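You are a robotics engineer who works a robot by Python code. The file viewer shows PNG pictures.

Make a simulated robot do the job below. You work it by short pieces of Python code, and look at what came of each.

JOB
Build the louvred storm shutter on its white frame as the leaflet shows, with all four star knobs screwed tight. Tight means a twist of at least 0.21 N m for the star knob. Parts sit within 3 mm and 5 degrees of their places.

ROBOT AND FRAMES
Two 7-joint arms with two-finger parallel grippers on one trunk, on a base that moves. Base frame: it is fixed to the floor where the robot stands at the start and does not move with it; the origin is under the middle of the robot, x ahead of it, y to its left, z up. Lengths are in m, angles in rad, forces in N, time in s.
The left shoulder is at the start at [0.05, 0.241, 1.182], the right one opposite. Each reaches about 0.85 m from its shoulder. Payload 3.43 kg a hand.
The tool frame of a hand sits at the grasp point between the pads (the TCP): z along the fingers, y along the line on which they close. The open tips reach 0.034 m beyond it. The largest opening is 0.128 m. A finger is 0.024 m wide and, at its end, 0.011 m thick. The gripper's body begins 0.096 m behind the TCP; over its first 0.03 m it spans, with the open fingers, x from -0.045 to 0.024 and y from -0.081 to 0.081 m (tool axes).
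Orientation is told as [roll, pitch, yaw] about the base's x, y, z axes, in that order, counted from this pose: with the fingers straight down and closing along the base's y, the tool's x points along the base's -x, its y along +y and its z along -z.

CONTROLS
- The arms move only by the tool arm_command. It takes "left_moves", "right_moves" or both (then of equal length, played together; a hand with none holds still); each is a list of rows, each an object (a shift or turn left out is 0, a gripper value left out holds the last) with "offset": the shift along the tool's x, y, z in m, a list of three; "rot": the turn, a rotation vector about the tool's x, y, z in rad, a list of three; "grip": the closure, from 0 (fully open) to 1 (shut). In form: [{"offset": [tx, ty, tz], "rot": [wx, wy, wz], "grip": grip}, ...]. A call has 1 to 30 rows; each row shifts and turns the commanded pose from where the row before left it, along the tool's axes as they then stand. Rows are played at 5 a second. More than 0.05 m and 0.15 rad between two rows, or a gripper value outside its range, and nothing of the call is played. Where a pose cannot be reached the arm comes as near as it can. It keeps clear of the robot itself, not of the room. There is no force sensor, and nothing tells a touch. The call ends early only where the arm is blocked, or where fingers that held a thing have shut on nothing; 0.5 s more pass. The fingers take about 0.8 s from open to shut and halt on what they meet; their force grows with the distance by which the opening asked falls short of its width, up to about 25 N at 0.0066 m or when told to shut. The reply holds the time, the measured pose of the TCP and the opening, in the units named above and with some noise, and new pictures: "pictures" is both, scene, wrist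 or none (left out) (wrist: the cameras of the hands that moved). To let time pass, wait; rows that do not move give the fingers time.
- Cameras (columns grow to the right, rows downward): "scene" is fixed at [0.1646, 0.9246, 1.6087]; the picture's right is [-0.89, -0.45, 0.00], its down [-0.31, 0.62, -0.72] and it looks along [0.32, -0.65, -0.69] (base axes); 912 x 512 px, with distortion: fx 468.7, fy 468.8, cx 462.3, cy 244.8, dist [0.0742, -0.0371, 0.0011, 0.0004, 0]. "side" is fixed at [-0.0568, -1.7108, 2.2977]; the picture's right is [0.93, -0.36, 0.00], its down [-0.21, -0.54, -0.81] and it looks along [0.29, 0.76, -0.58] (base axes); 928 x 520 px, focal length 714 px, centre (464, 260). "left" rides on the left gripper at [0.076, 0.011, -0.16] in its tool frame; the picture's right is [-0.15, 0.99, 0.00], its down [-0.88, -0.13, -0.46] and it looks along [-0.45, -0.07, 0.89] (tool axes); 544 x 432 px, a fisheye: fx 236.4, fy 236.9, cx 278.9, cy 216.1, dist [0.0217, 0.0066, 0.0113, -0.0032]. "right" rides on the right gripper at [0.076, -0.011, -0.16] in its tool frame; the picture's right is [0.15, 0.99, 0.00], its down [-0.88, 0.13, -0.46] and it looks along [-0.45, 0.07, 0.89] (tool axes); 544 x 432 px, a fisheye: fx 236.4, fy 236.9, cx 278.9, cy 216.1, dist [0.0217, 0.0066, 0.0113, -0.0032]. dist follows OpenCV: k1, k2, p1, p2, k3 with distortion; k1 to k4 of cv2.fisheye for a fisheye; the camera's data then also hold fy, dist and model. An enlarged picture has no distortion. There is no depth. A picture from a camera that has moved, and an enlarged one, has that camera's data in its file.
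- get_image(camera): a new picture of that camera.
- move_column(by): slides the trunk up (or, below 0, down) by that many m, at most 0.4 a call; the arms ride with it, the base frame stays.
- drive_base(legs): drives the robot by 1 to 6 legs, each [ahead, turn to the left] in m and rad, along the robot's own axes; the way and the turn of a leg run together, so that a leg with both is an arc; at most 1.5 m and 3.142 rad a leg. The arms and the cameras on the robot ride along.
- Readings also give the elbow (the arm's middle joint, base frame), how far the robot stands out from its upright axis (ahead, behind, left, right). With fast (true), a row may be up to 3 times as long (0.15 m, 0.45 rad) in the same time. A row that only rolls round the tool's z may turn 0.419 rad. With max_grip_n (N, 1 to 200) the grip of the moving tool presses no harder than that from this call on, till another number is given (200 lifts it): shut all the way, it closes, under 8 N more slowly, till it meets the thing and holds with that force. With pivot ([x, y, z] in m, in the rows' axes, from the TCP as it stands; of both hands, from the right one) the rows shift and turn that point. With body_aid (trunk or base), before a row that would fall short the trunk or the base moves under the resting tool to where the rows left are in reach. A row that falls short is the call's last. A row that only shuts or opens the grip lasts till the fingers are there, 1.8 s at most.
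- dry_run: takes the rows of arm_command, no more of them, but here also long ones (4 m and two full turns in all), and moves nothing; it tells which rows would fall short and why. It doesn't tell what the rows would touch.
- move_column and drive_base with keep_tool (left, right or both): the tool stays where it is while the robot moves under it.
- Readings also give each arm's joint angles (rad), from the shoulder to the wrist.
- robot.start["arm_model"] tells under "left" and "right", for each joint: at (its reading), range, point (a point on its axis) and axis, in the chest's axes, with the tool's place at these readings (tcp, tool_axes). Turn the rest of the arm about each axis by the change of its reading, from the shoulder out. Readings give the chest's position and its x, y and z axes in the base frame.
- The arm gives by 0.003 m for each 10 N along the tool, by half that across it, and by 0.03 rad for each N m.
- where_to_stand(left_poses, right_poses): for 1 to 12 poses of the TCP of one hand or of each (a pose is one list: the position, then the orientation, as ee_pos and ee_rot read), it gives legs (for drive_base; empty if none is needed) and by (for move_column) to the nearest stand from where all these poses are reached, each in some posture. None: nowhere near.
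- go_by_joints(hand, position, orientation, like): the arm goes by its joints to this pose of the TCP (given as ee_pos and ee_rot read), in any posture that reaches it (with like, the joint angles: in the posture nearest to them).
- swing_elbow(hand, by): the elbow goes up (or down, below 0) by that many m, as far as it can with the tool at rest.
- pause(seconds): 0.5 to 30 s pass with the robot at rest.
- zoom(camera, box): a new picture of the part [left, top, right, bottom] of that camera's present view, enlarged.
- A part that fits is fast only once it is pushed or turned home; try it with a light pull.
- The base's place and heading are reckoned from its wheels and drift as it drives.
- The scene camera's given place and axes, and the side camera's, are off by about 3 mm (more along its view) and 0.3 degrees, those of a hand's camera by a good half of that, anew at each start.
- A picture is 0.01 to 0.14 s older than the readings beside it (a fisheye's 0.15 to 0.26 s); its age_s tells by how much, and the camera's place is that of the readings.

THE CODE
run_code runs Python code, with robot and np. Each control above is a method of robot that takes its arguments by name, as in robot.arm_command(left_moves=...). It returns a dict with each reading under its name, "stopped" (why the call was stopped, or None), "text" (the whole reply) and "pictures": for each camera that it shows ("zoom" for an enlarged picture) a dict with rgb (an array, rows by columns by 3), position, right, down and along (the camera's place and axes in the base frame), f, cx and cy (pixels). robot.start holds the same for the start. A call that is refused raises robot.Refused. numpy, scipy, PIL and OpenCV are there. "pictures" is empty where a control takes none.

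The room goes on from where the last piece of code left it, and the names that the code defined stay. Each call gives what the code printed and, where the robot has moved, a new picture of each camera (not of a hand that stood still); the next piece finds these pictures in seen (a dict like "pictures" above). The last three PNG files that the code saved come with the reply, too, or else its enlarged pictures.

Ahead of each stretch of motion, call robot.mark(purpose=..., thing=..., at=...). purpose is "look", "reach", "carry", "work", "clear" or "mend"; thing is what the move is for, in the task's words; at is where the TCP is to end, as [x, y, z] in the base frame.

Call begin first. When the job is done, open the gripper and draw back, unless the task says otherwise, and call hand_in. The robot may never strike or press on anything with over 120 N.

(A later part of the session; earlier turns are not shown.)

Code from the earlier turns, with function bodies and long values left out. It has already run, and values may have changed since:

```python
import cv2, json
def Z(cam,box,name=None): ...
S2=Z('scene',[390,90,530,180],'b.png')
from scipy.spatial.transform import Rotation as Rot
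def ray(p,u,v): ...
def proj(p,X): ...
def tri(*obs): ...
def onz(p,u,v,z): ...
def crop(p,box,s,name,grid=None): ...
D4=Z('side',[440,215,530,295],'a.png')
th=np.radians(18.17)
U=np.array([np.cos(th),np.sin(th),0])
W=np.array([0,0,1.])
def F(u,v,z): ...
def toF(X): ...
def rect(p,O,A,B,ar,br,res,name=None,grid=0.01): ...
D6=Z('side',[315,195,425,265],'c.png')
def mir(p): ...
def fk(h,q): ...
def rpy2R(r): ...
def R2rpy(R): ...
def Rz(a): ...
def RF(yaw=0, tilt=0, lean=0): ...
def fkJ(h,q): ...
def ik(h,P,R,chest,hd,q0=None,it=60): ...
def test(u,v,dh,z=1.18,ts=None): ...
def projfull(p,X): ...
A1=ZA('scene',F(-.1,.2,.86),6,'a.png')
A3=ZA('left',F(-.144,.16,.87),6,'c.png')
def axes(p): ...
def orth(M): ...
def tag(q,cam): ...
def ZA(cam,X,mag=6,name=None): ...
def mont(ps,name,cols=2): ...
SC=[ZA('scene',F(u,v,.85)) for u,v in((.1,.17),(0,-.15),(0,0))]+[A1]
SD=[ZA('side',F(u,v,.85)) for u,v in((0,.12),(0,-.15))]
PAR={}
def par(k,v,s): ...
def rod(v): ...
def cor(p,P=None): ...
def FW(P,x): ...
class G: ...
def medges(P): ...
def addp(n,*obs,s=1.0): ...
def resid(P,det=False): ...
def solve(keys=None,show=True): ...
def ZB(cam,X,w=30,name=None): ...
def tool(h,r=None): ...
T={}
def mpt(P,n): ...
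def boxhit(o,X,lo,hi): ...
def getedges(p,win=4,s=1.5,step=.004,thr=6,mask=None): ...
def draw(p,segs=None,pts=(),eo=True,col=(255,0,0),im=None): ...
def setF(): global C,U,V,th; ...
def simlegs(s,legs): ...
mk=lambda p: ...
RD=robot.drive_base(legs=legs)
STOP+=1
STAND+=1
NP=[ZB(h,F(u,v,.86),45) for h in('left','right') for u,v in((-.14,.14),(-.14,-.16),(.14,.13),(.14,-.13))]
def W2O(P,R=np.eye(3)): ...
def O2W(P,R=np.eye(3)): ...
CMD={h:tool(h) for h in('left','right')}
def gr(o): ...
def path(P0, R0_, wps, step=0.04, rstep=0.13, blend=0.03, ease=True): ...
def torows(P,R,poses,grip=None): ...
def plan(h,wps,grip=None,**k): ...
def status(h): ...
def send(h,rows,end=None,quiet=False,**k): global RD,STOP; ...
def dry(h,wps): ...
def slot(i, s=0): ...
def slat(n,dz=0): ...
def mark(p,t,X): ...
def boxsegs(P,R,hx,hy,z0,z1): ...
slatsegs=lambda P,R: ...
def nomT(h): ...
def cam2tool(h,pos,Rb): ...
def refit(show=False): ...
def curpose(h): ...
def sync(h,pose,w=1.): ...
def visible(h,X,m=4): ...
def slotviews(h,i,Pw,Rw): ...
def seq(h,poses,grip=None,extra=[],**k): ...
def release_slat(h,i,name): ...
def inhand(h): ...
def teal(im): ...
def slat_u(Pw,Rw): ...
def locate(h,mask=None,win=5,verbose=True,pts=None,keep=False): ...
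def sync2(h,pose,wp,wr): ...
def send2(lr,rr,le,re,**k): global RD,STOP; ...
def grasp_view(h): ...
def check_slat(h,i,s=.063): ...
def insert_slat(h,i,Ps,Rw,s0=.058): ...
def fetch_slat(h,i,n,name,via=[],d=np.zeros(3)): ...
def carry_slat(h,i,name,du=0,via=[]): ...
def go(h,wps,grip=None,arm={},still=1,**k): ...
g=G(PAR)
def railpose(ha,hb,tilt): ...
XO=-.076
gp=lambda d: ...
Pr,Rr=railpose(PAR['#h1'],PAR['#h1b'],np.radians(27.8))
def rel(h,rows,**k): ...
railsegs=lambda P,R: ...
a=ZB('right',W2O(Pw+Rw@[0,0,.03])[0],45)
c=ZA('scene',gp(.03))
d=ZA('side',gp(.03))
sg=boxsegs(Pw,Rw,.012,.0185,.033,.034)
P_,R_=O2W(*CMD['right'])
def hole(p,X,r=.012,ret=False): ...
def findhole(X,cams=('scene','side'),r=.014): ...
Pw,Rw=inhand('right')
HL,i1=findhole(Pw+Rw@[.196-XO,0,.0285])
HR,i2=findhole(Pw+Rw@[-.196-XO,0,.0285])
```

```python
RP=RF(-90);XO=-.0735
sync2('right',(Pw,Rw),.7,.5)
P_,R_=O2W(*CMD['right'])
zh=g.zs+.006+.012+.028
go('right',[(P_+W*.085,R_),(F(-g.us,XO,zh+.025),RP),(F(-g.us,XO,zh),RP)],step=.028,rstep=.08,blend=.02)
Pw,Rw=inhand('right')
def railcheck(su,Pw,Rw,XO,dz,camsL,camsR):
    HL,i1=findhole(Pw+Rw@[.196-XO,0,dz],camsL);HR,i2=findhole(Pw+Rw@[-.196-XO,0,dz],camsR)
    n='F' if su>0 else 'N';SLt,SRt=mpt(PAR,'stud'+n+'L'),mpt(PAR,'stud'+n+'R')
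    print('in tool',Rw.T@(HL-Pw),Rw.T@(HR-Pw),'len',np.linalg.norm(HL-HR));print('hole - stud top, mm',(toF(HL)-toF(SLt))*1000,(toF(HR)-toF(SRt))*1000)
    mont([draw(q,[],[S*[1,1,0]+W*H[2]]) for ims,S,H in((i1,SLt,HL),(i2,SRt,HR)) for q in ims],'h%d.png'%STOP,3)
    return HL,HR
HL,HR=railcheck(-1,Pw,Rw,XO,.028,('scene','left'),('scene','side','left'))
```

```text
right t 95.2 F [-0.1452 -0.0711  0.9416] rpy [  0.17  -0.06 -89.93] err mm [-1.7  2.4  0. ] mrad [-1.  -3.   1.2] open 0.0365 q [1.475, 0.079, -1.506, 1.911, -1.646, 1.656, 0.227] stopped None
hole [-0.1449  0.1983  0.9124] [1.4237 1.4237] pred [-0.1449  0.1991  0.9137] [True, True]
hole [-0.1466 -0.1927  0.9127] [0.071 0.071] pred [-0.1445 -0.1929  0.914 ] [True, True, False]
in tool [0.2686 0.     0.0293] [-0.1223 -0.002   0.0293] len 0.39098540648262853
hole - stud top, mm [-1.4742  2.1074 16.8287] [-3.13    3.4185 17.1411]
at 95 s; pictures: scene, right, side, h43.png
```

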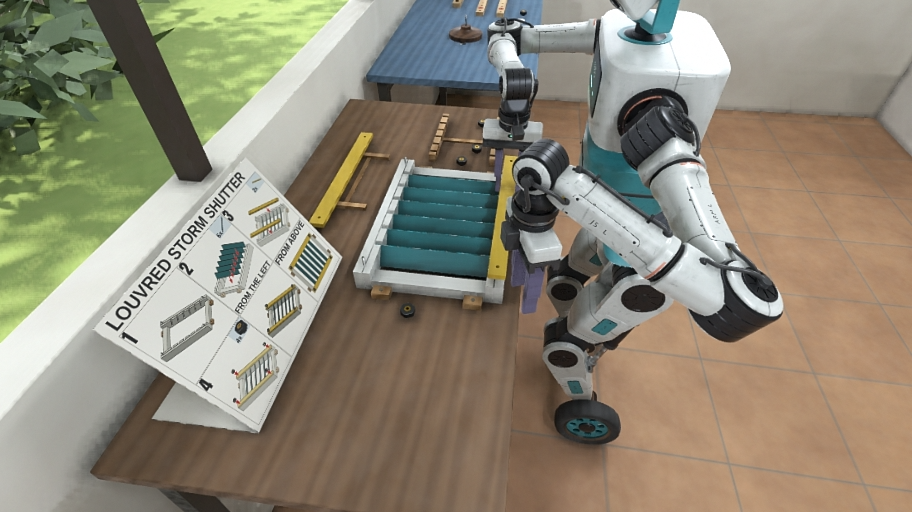

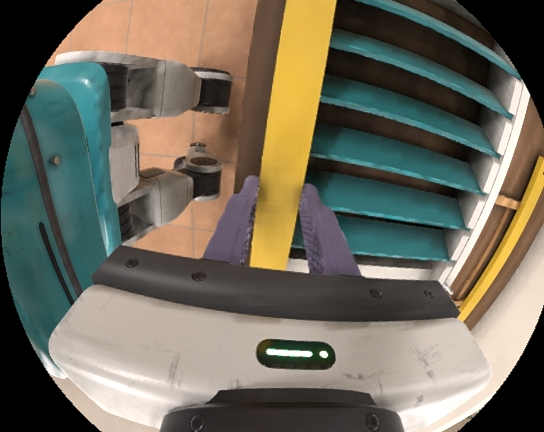

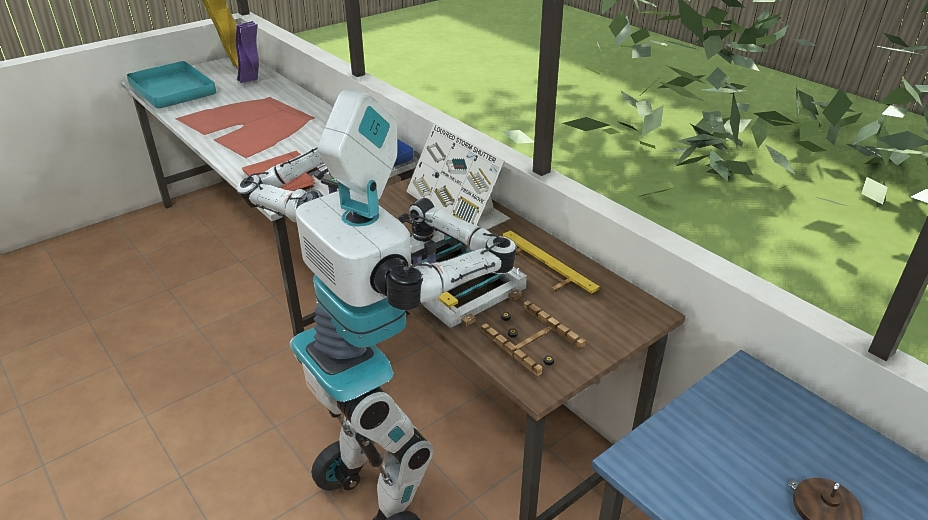

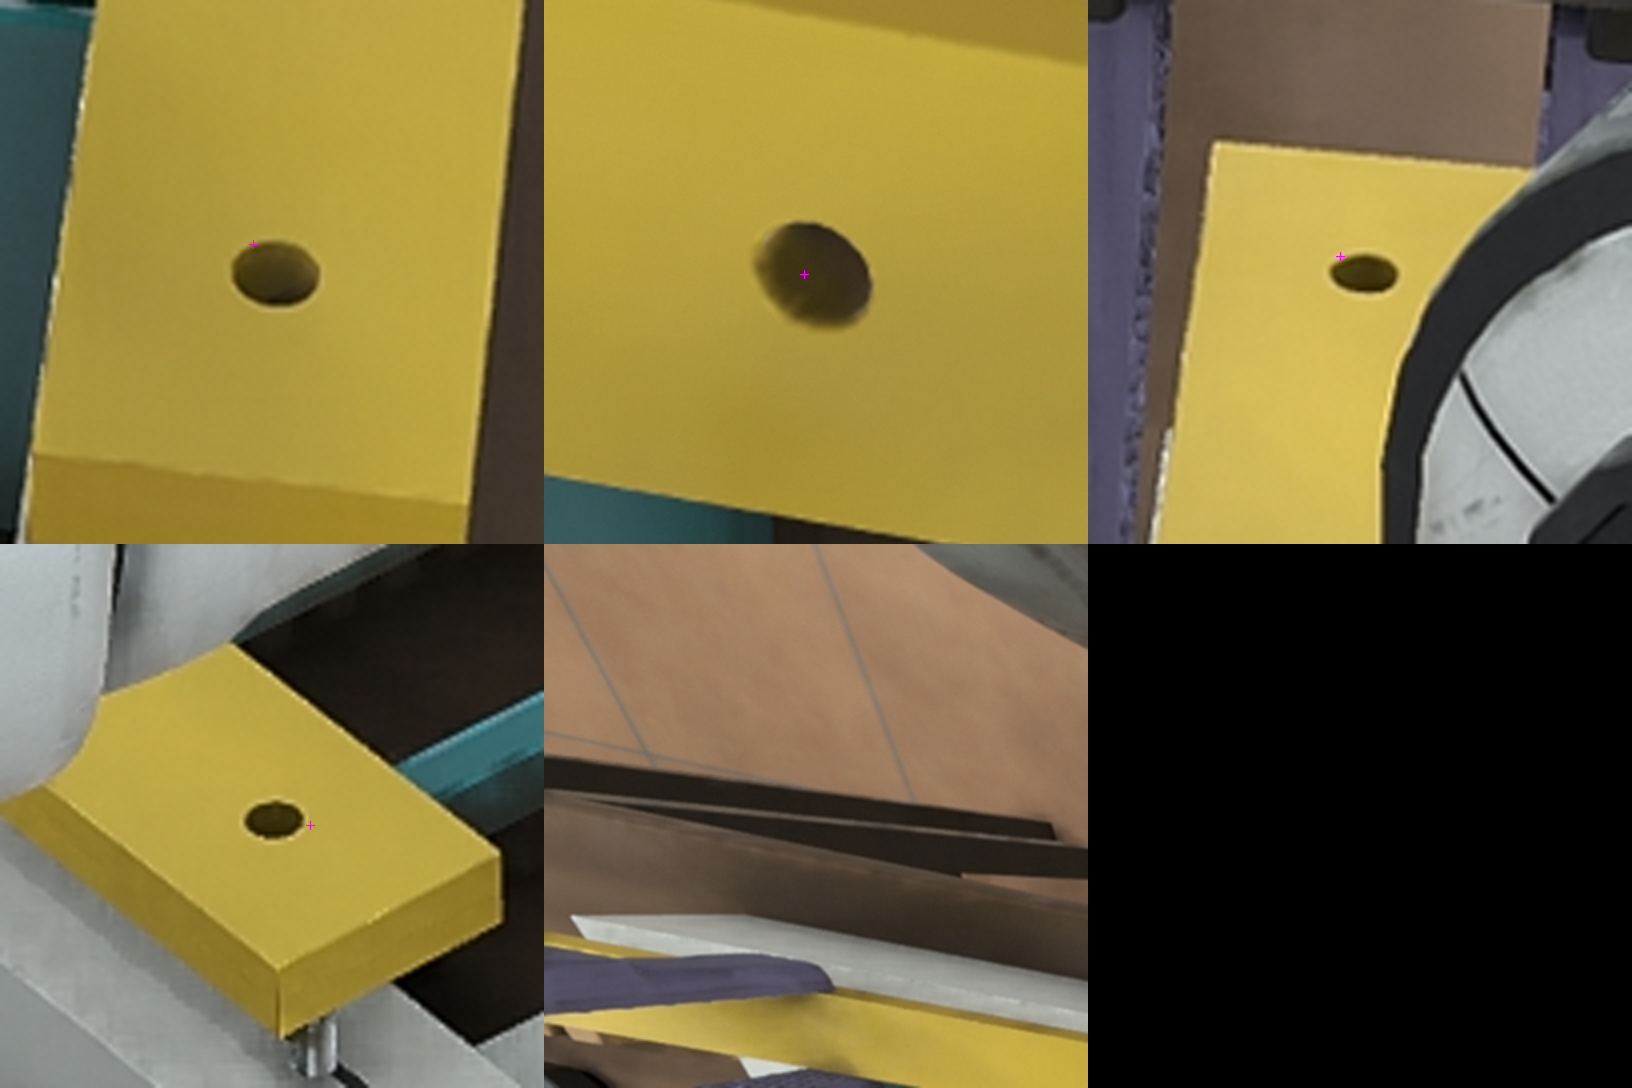

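```python
def patch(p,X,n=45,s=4):
    c=proj(cor(p),X);x0=int(np.clip(c[0]-n,0,p['rgb'].shape[1]-2*n));y0=int(np.clip(c[1]-n,0,p['rgb'].shape[0]-2*n));return crop(p,(x0,y0,x0+2*n,y0+2*n),s,None)
def circ(X,r,n=16): 
    a=np.linspace(0,2*np.pi,n+1);P=X+r*np.c_[np.cos(a),np.sin(a),0*a];return list(zip(P[:-1],P[1:]))
ims=[]
for n,ps in dict(NL=[A1,D6,T['left',1]],NR=[S2,SD[1],NP[5]],FL=[SC[0],D4,NP[6]],FR=[S2,D4,NP[7]]).items():
    S=mpt(PAR,'stud'+n)
    for p in ps:
        if p is T['left',1]: p=A3
        ims.append(draw(patch(p,S-W*.01),circ(S,.0022)+circ(S*[1,1,0]+W*g.zt,.003)))
mont([ims[i*3+j] for j in range(3) for i in range(4)],'a.png',4)
def onlen(p,uv,H,L=.3923,guess=None):
    o,d=ray(cor(p),*uv);b=d@(o-H);disc=np.sqrt(b*b-((o-H)@(o-H)-L*L));c=[o+d*(-b+s*disc) for s in(-1,1)];return min(c,key=lambda x:np.linalg.norm(x-guess))
p=ZA('scene',HL);HL=onlen(p,hole(p,HL),HR,guess=HL);print((toF(HL)-toF(mpt(PAR,'studNL')))*1000,g.us,g.vs)
```

```text
[-2.3377  3.4244 16.5768] 0.14343902015839632 0.19614644373727766
at 95 s; pictures: a.png
```

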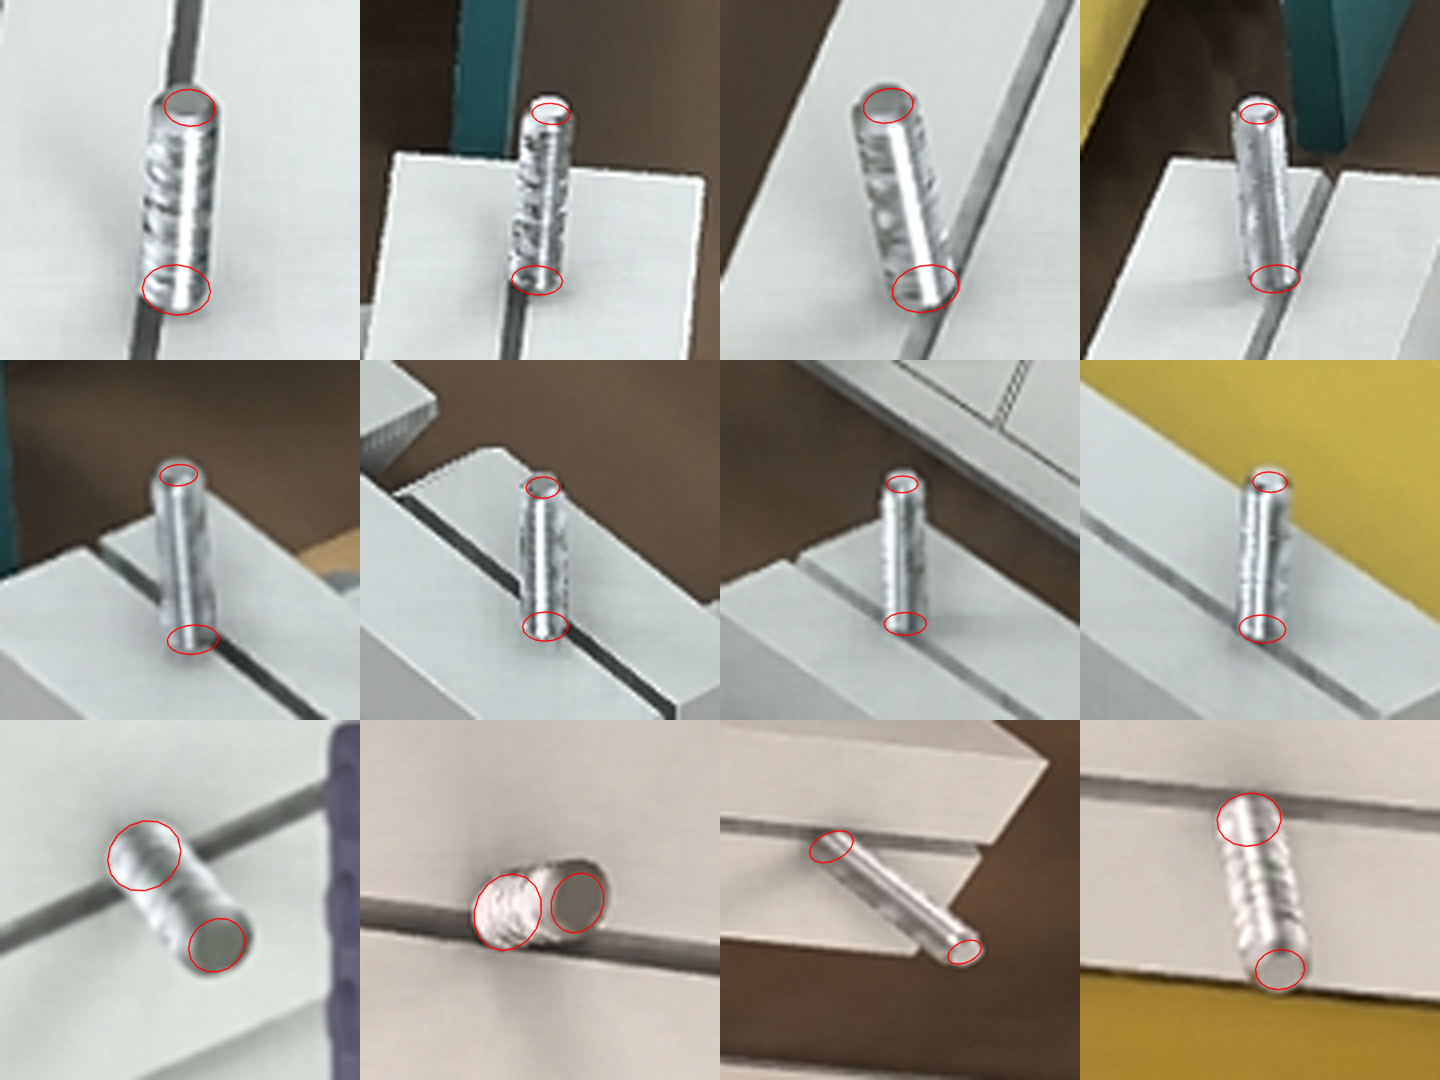

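```python
def rail_fix(su,HL,HR,ztop,n=2,gain=1.,h='right',rg=.7):
    k='F' if su>0 else 'N';TL,TR=[mpt(PAR,'stud'+k+s)*[1,1,0]+W*ztop+U*su*.00015 for s in 'LR']
    a=(HL-HR)/np.linalg.norm(HL-HR);b=(TL-TR)/np.linalg.norm(TL-TR);w=np.cross(a,b)*rg
    P,R=O2W(*CMD[h]);M=(HL+HR)/2;d=((TL+TR)/2-M)*[gain,gain,1]+np.cross(w,P-M)
    print('fix',(Rz(-th)@d*1000).round(2),(Rz(-th)@w*1000).round(1))
    return [(P+d*t,rod(w*t)@R) for t in np.arange(1,n+1)/n]
def near_check():
    Pw,Rw=inhand('right');HR,i2=findhole(Pw+Rw@[-.196-XO,0,.029]);X=Pw+Rw@[.196-XO,0,.029];p=ZA('scene',X);HL=onlen(p,hole(p,X),HR,guess=X)
    print('hole - stud top, mm',(toF(HL)-toF(mpt(PAR,'studNL')))*1000,(toF(HR)-toF(mpt(PAR,'studNR')))*1000)
    mont([ZB('left',W2O(HL)[0],20)]+i2,'h%d.png'%STOP,3);return HL,HR
seq('right',rail_fix(-1,HL,HR,g.zs+.014),extra=[dict()])
HL,HR=near_check()
```

```text
fix [ 2.69 -3.45 -2.94] [ 1.  -0.   1.4]
right t 96.0 F [-0.1432 -0.0776  0.9375] rpy [  0.17  -0.06 -89.93] err mm [-2.4 -0.6 -1.1] mrad [-2.  -3.  -0.2] open 0.0365 q [1.468, 0.098, -1.513, 1.922, -1.655, 1.651, 0.216] stopped None
hole [-0.1438 -0.198   0.9088] [0.0028 0.0028] pred [-0.1427 -0.1991  0.9073] [True, True]
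hole - stud top, mm [ 0.0387 -1.8918 12.4775] [-0.3915 -1.898  13.22  ]
at 96 s; pictures: scene, right, side, h44.png
```

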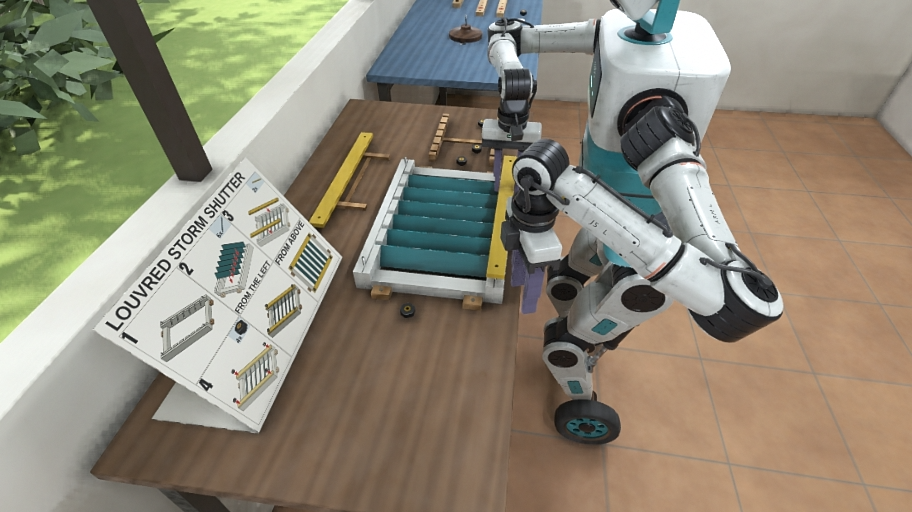

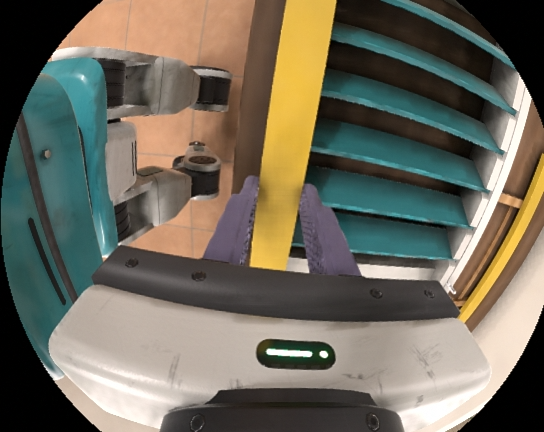

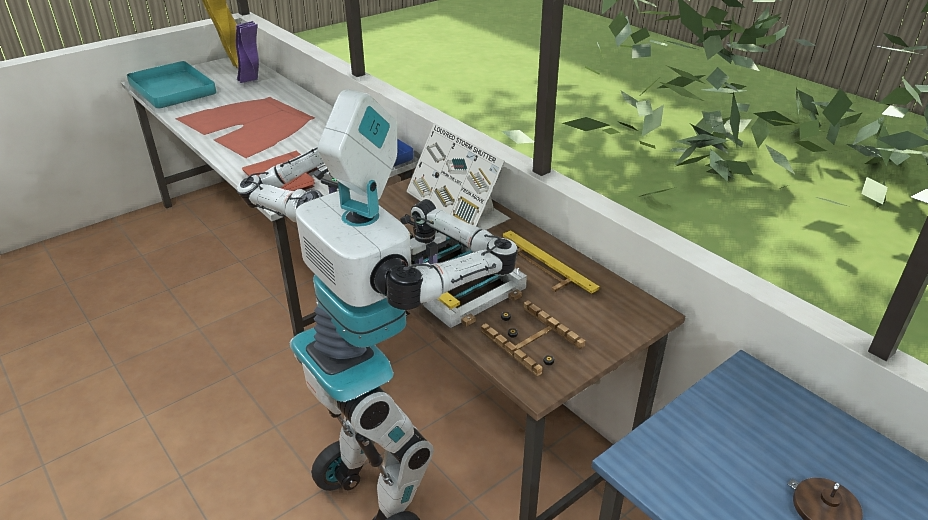

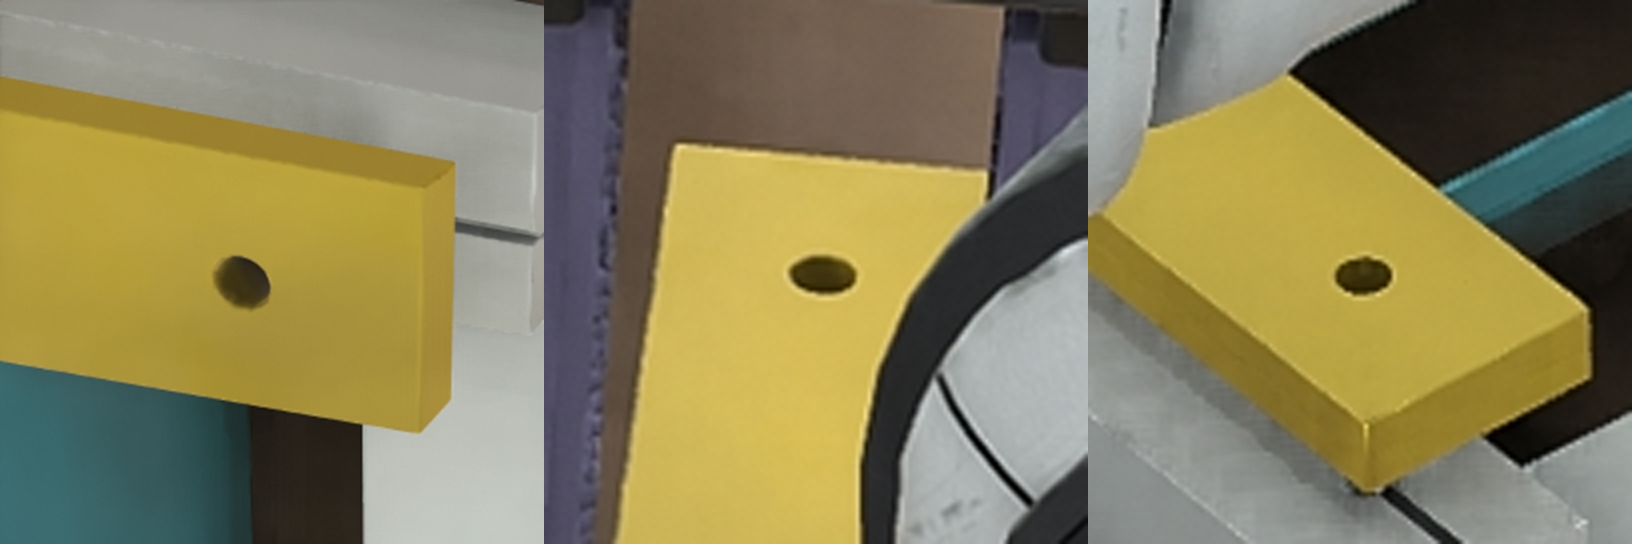

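```python
seq('right',rail_fix(-1,HL,HR,g.zs+.0129,n=1,gain=.6),extra=[dict()])
HL,HR=near_check()
```

```text
fix [ 0.07  1.1  -0.05] [ 1.3 -0.   0.8]
right t 96.5 F [-0.1439 -0.076   0.9384] rpy [  0.17  -0.06 -89.93] err mm [-3.2 -0.1 -0.2] mrad [-3.3 -3.  -1. ] open 0.0365 q [1.468, 0.094, -1.515, 1.92, -1.655, 1.651, 0.218] stopped None
hole [-0.1441 -0.1973  0.9085] [0.0682 0.0682] pred [-0.1419 -0.1978  0.9087] [True, True]
hole - stud top, mm [-0.1685 -1.1219 12.3562] [-0.6739 -1.1283 12.9491]
at 97 s; pictures: scene, side, h45.png
```

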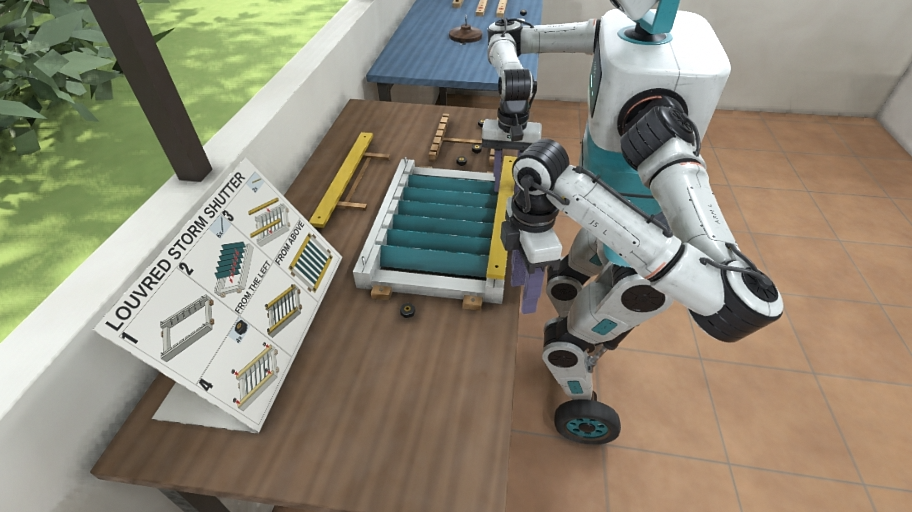

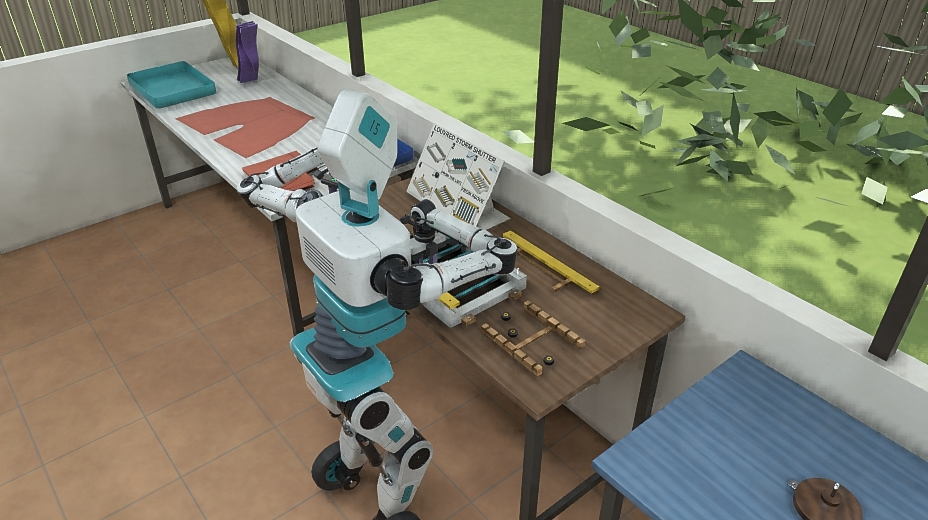

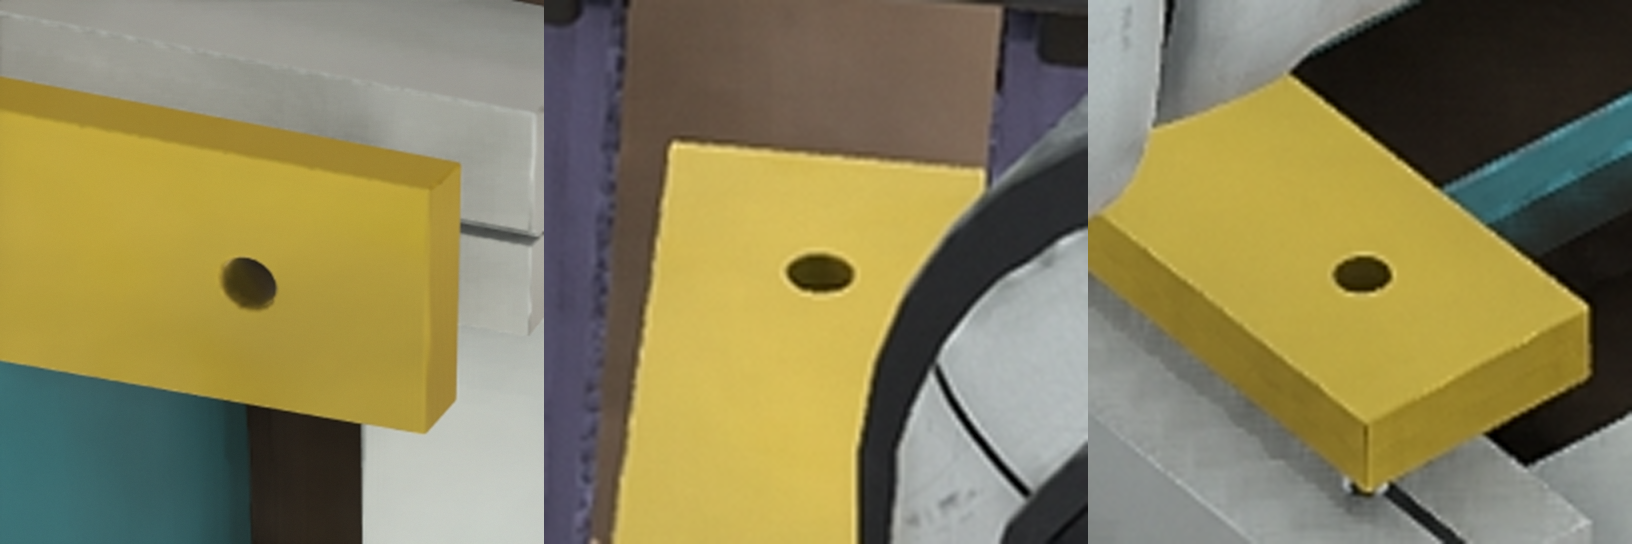

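```python
ps=rail_fix(-1,HL,HR,g.zs+.0126,n=1,gain=.95);P_,R_=ps[-1]
seq('right',ps+[(P_-W*z,R_) for z in(.0005,.0015,.003,.0045)],extra=[dict()])
HL,HR=near_check()
```

```text
fix [ 0.33  1.04 -0.13] [ 1.1 -0.   0.9]
right t 98.0 F [-0.1426 -0.0755  0.934 ] rpy [  0.17  -0.06 -89.81] err mm [-2.3 -0.7  0.1] mrad [-4.4 -3.   0.1] open 0.0365 q [1.461, 0.094, -1.522, 1.913, -1.663, 1.644, 0.211] stopped None
hole [-0.1429 -0.1968  0.9043] [0.048 0.048] pred [-0.1418 -0.1978  0.9046] [True, True]
hole - stud top, mm [ 1.0349 -0.6442  7.8987] [ 0.5478 -0.65    8.789 ]
at 98 s; pictures: scene, right, side, h46.png
```

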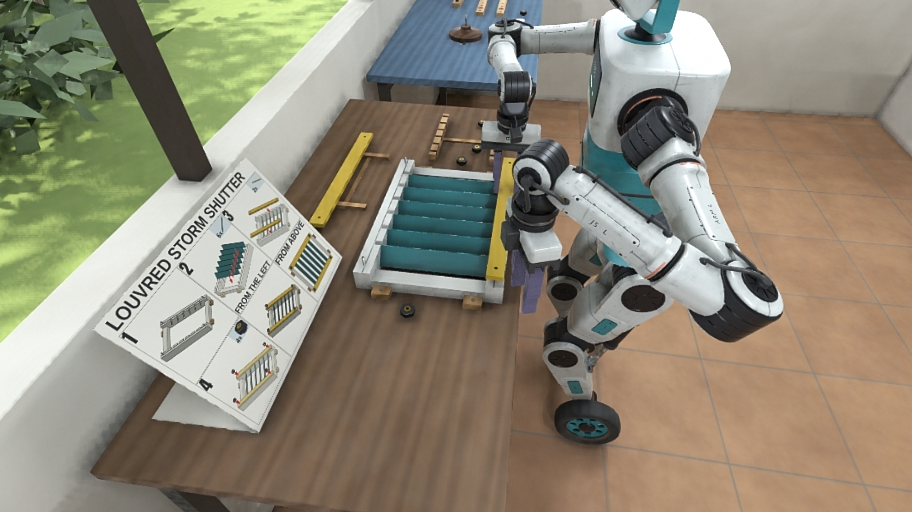

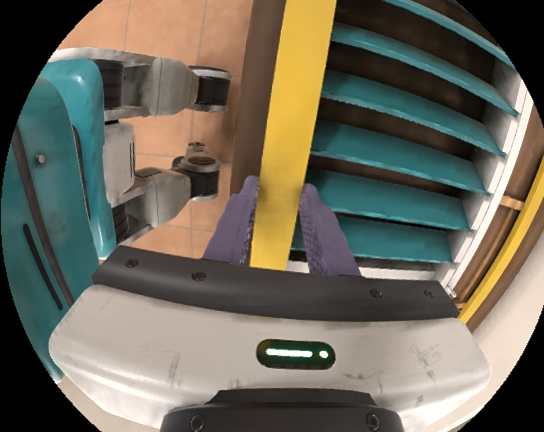

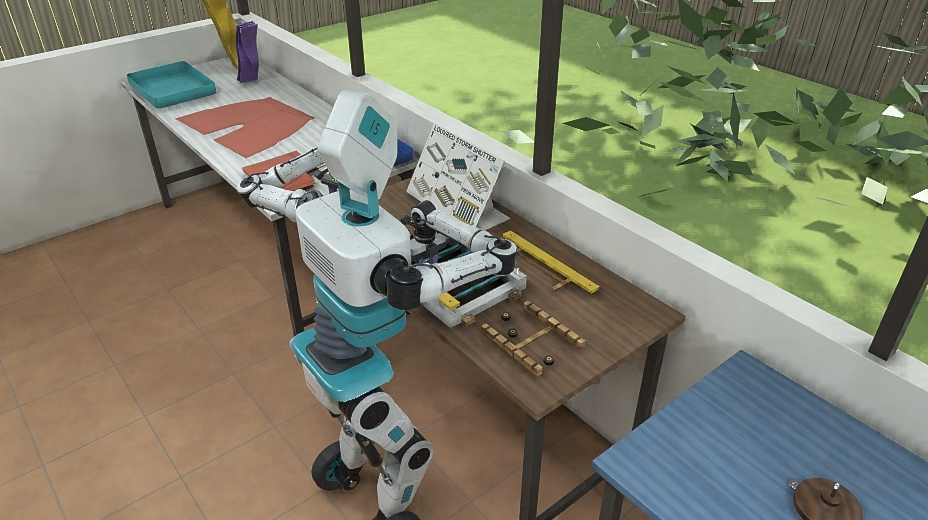

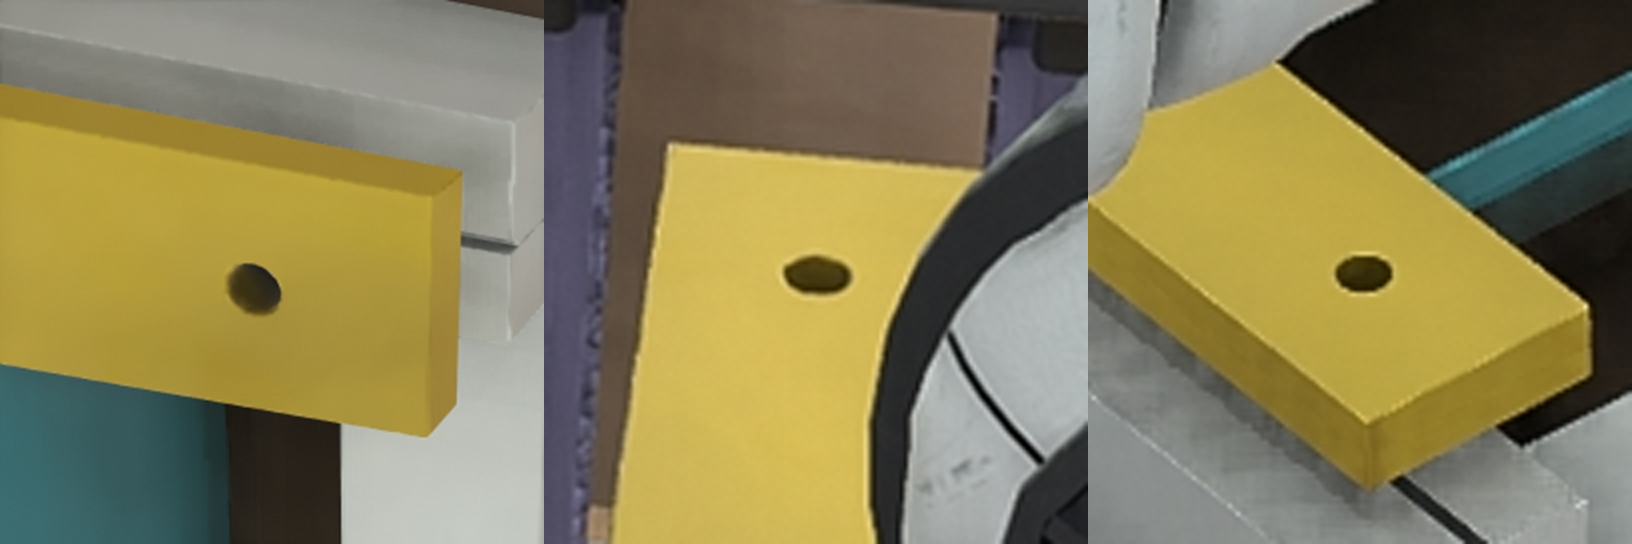

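```python
ps=rail_fix(-1,HL,HR,g.zs+.006,n=1,gain=.8);P_,R_=ps[-1];D=g.zs+.006-(g.zt+.012)+.0003
seq('right',ps+[(P_-W*D*t,R_) for t in(.2,.42,.64,.82,.94,1)],extra=[dict()])
sg=boxsegs(F(-g.us,0,g.zt+.012),RP,.22,.0185,0,.012)
a=ZB('left',W2O(mpt(PAR,'studNL'))[0],25);b=patch(ZA('scene',mpt(PAR,'studNL')),mpt(PAR,'studNL')-W*.02,90,3);c=patch(ZA('side',mpt(PAR,'studNR')),mpt(PAR,'studNR')-W*.02,90,3)
mont([a,draw(b,sg),draw(c,sg)],'h%d.png'%STOP,3)
```

```text
fix [-0.69  0.47 -2.46] [ 1.6 -0.   0.9]
right t 99.7 F [-0.1412 -0.0747  0.9138] rpy [  0.06   0.06 -89.81] err mm [-0.1 -0.3 -0. ] mrad [-4.  -1.  -0.7] open 0.0365 q [1.429, 0.098, -1.56, 1.908, -1.707, 1.613, 0.204] stopped None
at 100 s; pictures: scene, right, side, h47.png
```

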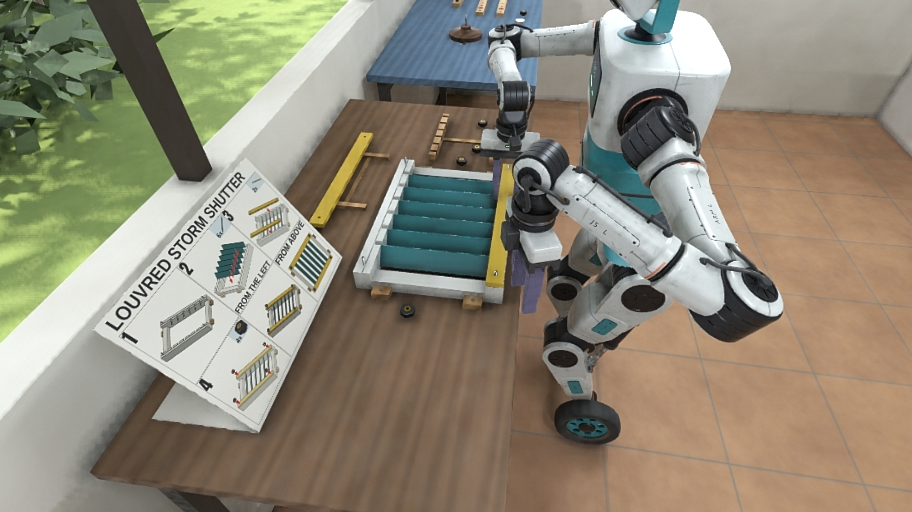

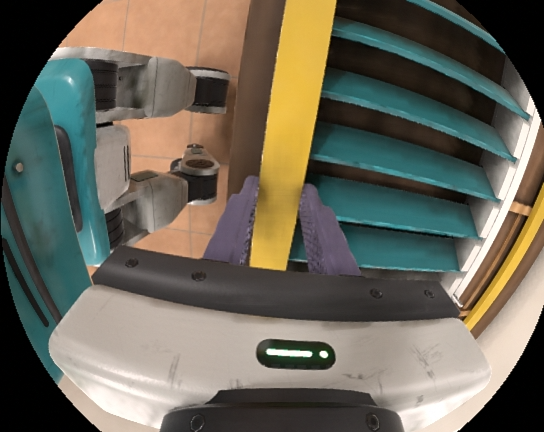

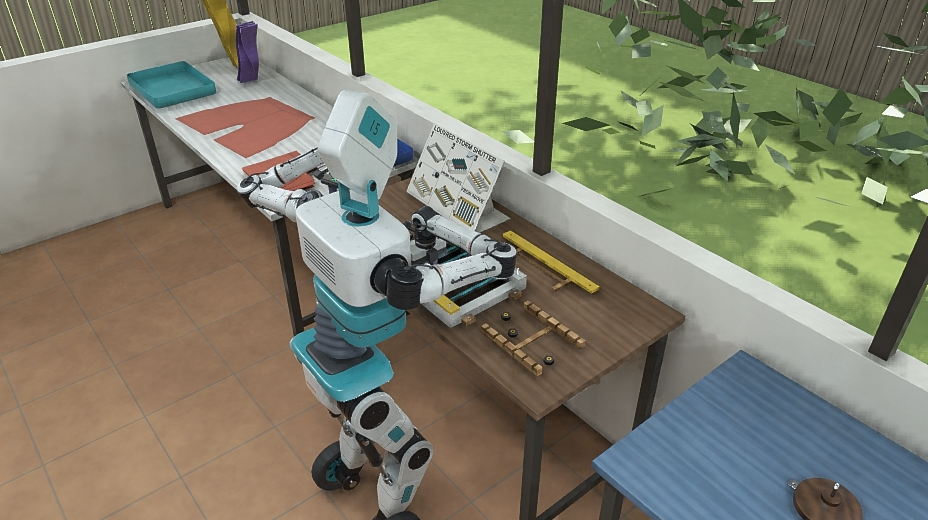

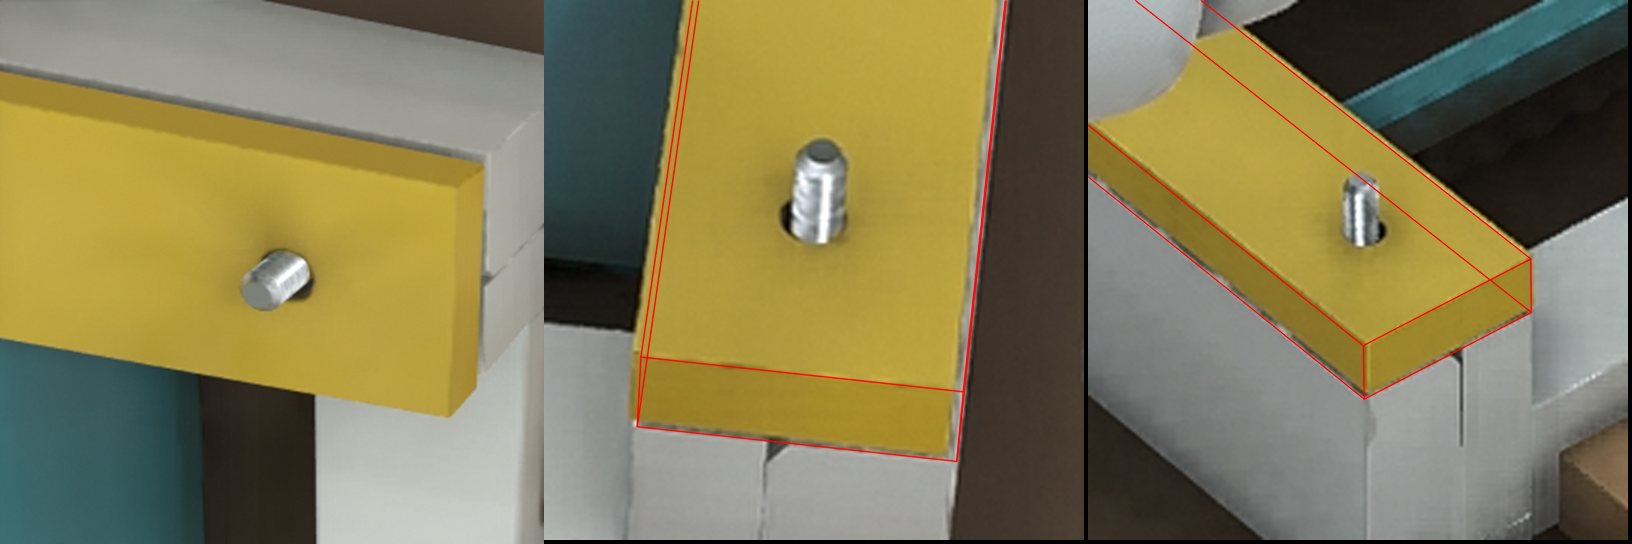

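```python
ch=toF(O2W(np.array(RD['chest position']))[0]);print(ch)
KP={i:toF(PAR['#k%d'%i]) for i in range(4)}
ts=[('right','mid',F(.03,-.11,.98),RP),('right','railF',F(.316,-.17,.868),RP),('right','railFup',F(.316,-.17,.96),RP),('right','putF',F(.144,0,.91),RP),('right','NL',F(-.144,.196,.92),RP),('right','FL',F(.144,.196,.92),RP),('right','FR',F(.144,-.196,.92),RP),('left','NL',F(-.144,.196,.92),RF(40)),('left','k0',F(*KP[0][:2],.86),RF(40))]+[('right','k%d'%i,F(*KP[i][:2],z),RP) for i in(1,2,3) for z in(.86,.95)]
test(ch[0],ch[1],44,ts=ts)
test(ch[0]+.025,ch[1]+.02,46,ts=ts)
print(robot.where_to_stand(right_poses=[list(map(float,np.r_[W2O(t[2])[0],R2rpy(t[3])])) for t in ts if t[0]=='right' and t[1] in('railF','railFup','putF','NL','FR')])['text'])
Z('side',[380,290,560,440],'a.png');
```

```text
[-0.4497 -0.1119  1.1816]
stand -0.4496837382396109 -0.11186134694045022 44 1.18
   right mid [ 1.72  1.37 -1.6   2.2  -1.48  1.65  0.03] err 0.000 margin 0.31 j4 [ 0.02 -0.41  1.19]
   right railF [ 1.37  1.03 -1.49  0.84 -1.59  1.43 -1.  ] err 0.000 margin 0.58 j6 [ 0.06 -0.31  1.15]
   right railFup [ 1.65  1.06 -1.65  0.89 -1.54  1.59 -0.98] err 0.000 margin 0.42 j6 [ 0.06 -0.32  1.19]
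   right putF [ 1.55  0.95 -1.65  1.54 -1.58  1.47 -0.21] err 0.000 margin 0.53 j6 [ 0.06 -0.29  1.17]
   right NL [ 1.65  0.18 -1.74  1.57 -1.49  1.41  0.58] err 0.000 margin 0.58 j2 [ 0.   -0.06  1.2 ]
   right FL [ 1.54  0.22 -1.62  0.61 -1.54  1.52 -0.41] err 0.000 margin 0.49 j6 [ 0.01 -0.07  1.17]
   right FR [ 1.34  1.54 -1.41  1.87 -1.6   1.5  -0.47] err 0.000 margin 0.50 j6 [-0.01 -0.45  1.18]
   left NL [ 1.68  0.23 -1.78  1.62  1.67 -1.38  1.3 ] err 0.000 margin 0.63 j6 [-0.4   0.35  1.21]
   left k0 [ 1.42 -0.58 -1.56  0.15  1.51 -1.4   0.3 ] err 0.124 margin -0.18 j2 [-0.28  0.13  1.14]
   right k1 [ 1.08  2.03 -1.59  2.37 -1.76  1.1  -0.42] err 0.000 margin 0.14 j4 [-0.12 -0.53  1.24]
   right k1 [ 1.23  2.15 -1.34  2.42 -1.49  1.4  -0.51] err 0.000 margin 0.09 j4 [-0.16 -0.54  1.23]
   right k2 [ 0.92  2.31 -1.68  2.41 -1.73  0.85 -0.67] err 0.000 margin 0.11 j4 [-0.19 -0.53  1.3 ]
   right k2 [ 1.37  2.48 -1.48  2.46 -1.5   1.43 -0.82] err 0.000 margin 0.06 j4 [-0.27 -0.56  1.23]
   right k3 [ 0.59  2.4  -1.84  2.02 -0.99  0.48 -1.65] err 0.000 margin 0.16 j2 [-0.18 -0.5   1.36]
   right k3 [ 1.25  2.69 -1.59  2.06 -1.39  1.3  -1.46] err 0.000 margin -0.13 j2 [-0.32 -0.54  1.26]
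stand -0.42468373823961086 -0.09186134694045021 46 1.18
   right mid [ 1.59  1.51 -1.45  2.34 -1.47  1.67  0.08] err 0.000 margin 0.17 j4 [ 0.03 -0.41  1.18]
   right railF [ 1.32  1.23 -1.48  1.1  -1.58  1.41 -0.9 ] err 0.000 margin 0.60 j6 [ 0.07 -0.34  1.15]
   right railFup [ 1.63  1.26 -1.6   1.14 -1.57  1.6  -0.89] err 0.000 margin 0.40 j6 [ 0.07 -0.34  1.19]
   right putF [ 1.53  1.1  -1.62  1.73 -1.6   1.49 -0.13] err 0.000 margin 0.52 j6 [ 0.09 -0.29  1.17]
   right NL [ 1.66  0.24 -1.75  1.73 -1.5   1.4   0.71] err 0.000 margin 0.61 j6 [ 0.03 -0.04  1.21]
   right FL [ 1.58  0.43 -1.68  1.01 -1.51  1.49 -0.2 ] err 0.000 margin 0.52 j6 [ 0.07 -0.09  1.18]
   right FR [ 1.24  1.71 -1.36  2.   -1.58  1.45 -0.47] err 0.000 margin 0.51 j4 [-0.01 -0.45  1.19]
   left NL [ 1.7   0.22 -1.78  1.72  1.67 -1.37  1.37] err 0.000 margin 0.62 j2 [-0.39  0.36  1.21]
   left k0 [ 1.41 -0.54 -1.6   0.15  1.52 -1.42  0.42] err 0.056 margin -0.14 j2 [-0.26  0.17  1.14]
   right k1 [ 1.01  2.2  -1.65  2.45 -1.79  0.98 -0.47] err 0.000 margin 0.06 j4 [-0.13 -0.51  1.27]
   right k1 [ 1.32  2.35 -1.43  2.5  -1.5   1.41 -0.61] err 0.000 margin 0.01 j4 [-0.18 -0.53  1.23]
   right k2 [ 0.56  2.41 -1.69  2.44 -1.72  0.49 -0.7 ] err 0.000 margin 0.07 j4 [-0.14 -0.46  1.36]
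   right k2 [ 1.45  2.69 -1.53  2.49 -1.52  1.48 -0.97] err 0.000 margin -0.12 j2 [-0.29 -0.52  1.21]
   right k3 [ 0.51  2.42 -1.99  2.   -0.63  0.38 -2.06] err 0.000 margin 0.14 j2 [-0.14 -0.46  1.37]
   right k3 [ 1.21  2.82 -1.66  2.04 -1.34  1.24 -1.6 ] err 0.000 margin -0.25 j2 [-0.32 -0.5   1.28]
legs: [[0.0, 1.047]]
by: 0.0
at 100 s; pictures: scene, side, a.png
```

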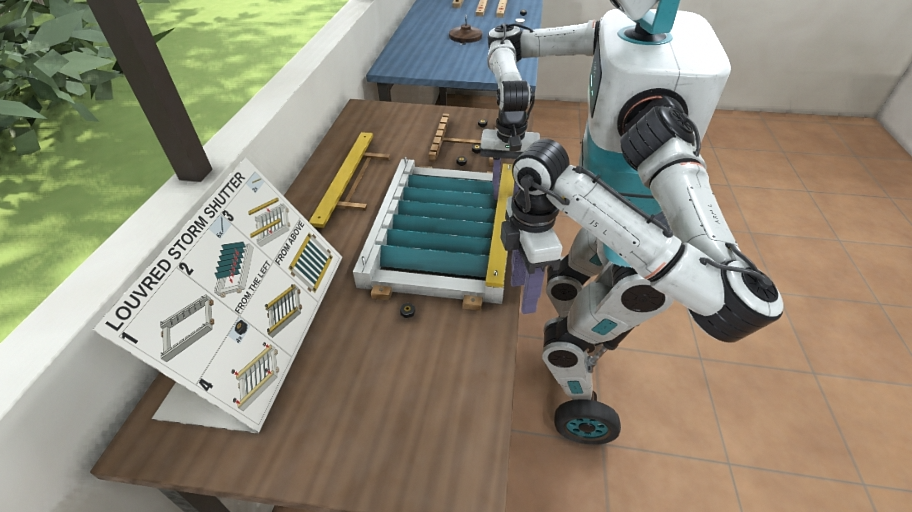

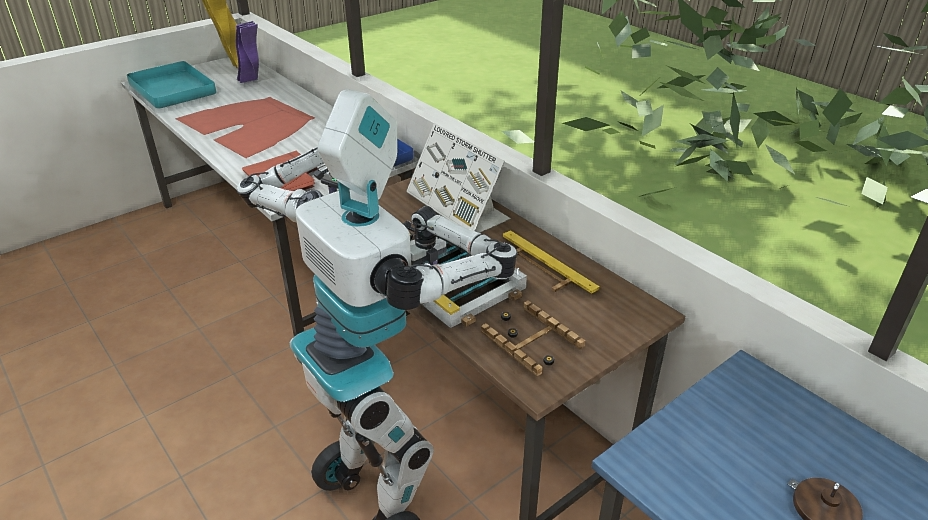

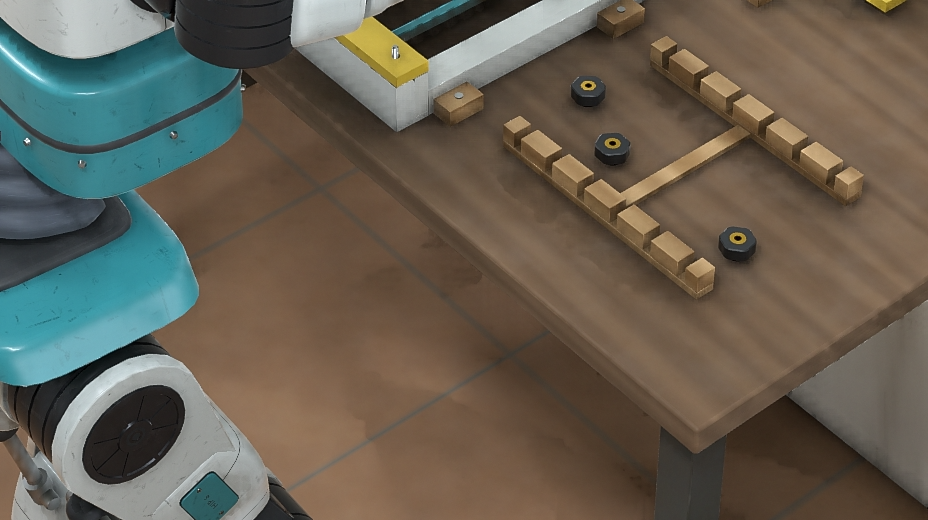

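```python
mark('clear','first yellow rail',F(.07,-.125,.98))
send('right',[dict(grip=gr(.052))],quiet=True)
P_,R_=O2W(*CMD['right'])
go('right',[(P_+W*.05,R_),(F(.07,-.125,.98),RP)],still=0)
mark('reach','second yellow rail',F(.316,-.17,.868))
old={h:tool(h) for h in CMD}
RD=robot.drive_base(legs=[[0,.76]],keep_tool='right');STOP+=1
d0=PAR[('stand',STAND)].copy();STAND+=1;par(('stand',STAND),d0,[.02,.02,.03])
print(RD['text'])
for h in CMD: CMD[h]=tool(h)
inhand('right');Ra=ZB('right',W2O(F(.1,-.1,.86))[0],110)
mont([crop(dict(Ra,rgb=draw(Ra)),(0,0,544,544),1.5,None)],'h%d.png'%STOP)
```

```text
right t 102.5 F [ 0.0696 -0.1263  0.9824] rpy [  0.11   0.06 -89.81] err mm [-0.4 -1.3  2.4] mrad [ 1.  -2.   3.2] open 0.0526 q [1.574, 0.103, -1.45, 1.182, -1.613, 1.682, -0.525] stopped None
time: 109.5
left_ee_pos: [-0.0654, 0.3314, 1.01]
left_ee_rot: [-0.003, -0.002, 1.435]
left_opening: 0.0521
left_joint angles: [2.142, 1.925, -1.758, 2.299, 1.663, -1.957, 0.791]
left_elbow: [-0.2748, 0.1499, 1.13]
right_ee_pos: [0.7008, 0.0541, 0.9806]
right_ee_rot: [0.004, 0.003, -1.241]
right_opening: 0.0526
right_joint angles: [1.473, 1.346, -1.337, 2.063, -1.527, 1.698, -0.126]
right_elbow: [0.7447, -0.2447, 1.177]
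trunk travel left (down, up): [-0.352, 0.049]
robot x, y, heading: [0.2056, -0.0923, 1.056]
stands out: [0.44, 0.28, 0.599, 0.603]
chest position: [0.2036, -0.0968, 1.1809]
chest axes: [[0.4932, 0.8699, -0.0001], [-0.8699, 0.4932, 0.0001], [0.0001, 0.0, 1.0]]
at 110 s; pictures: scene, right, left, side, h50.png
```

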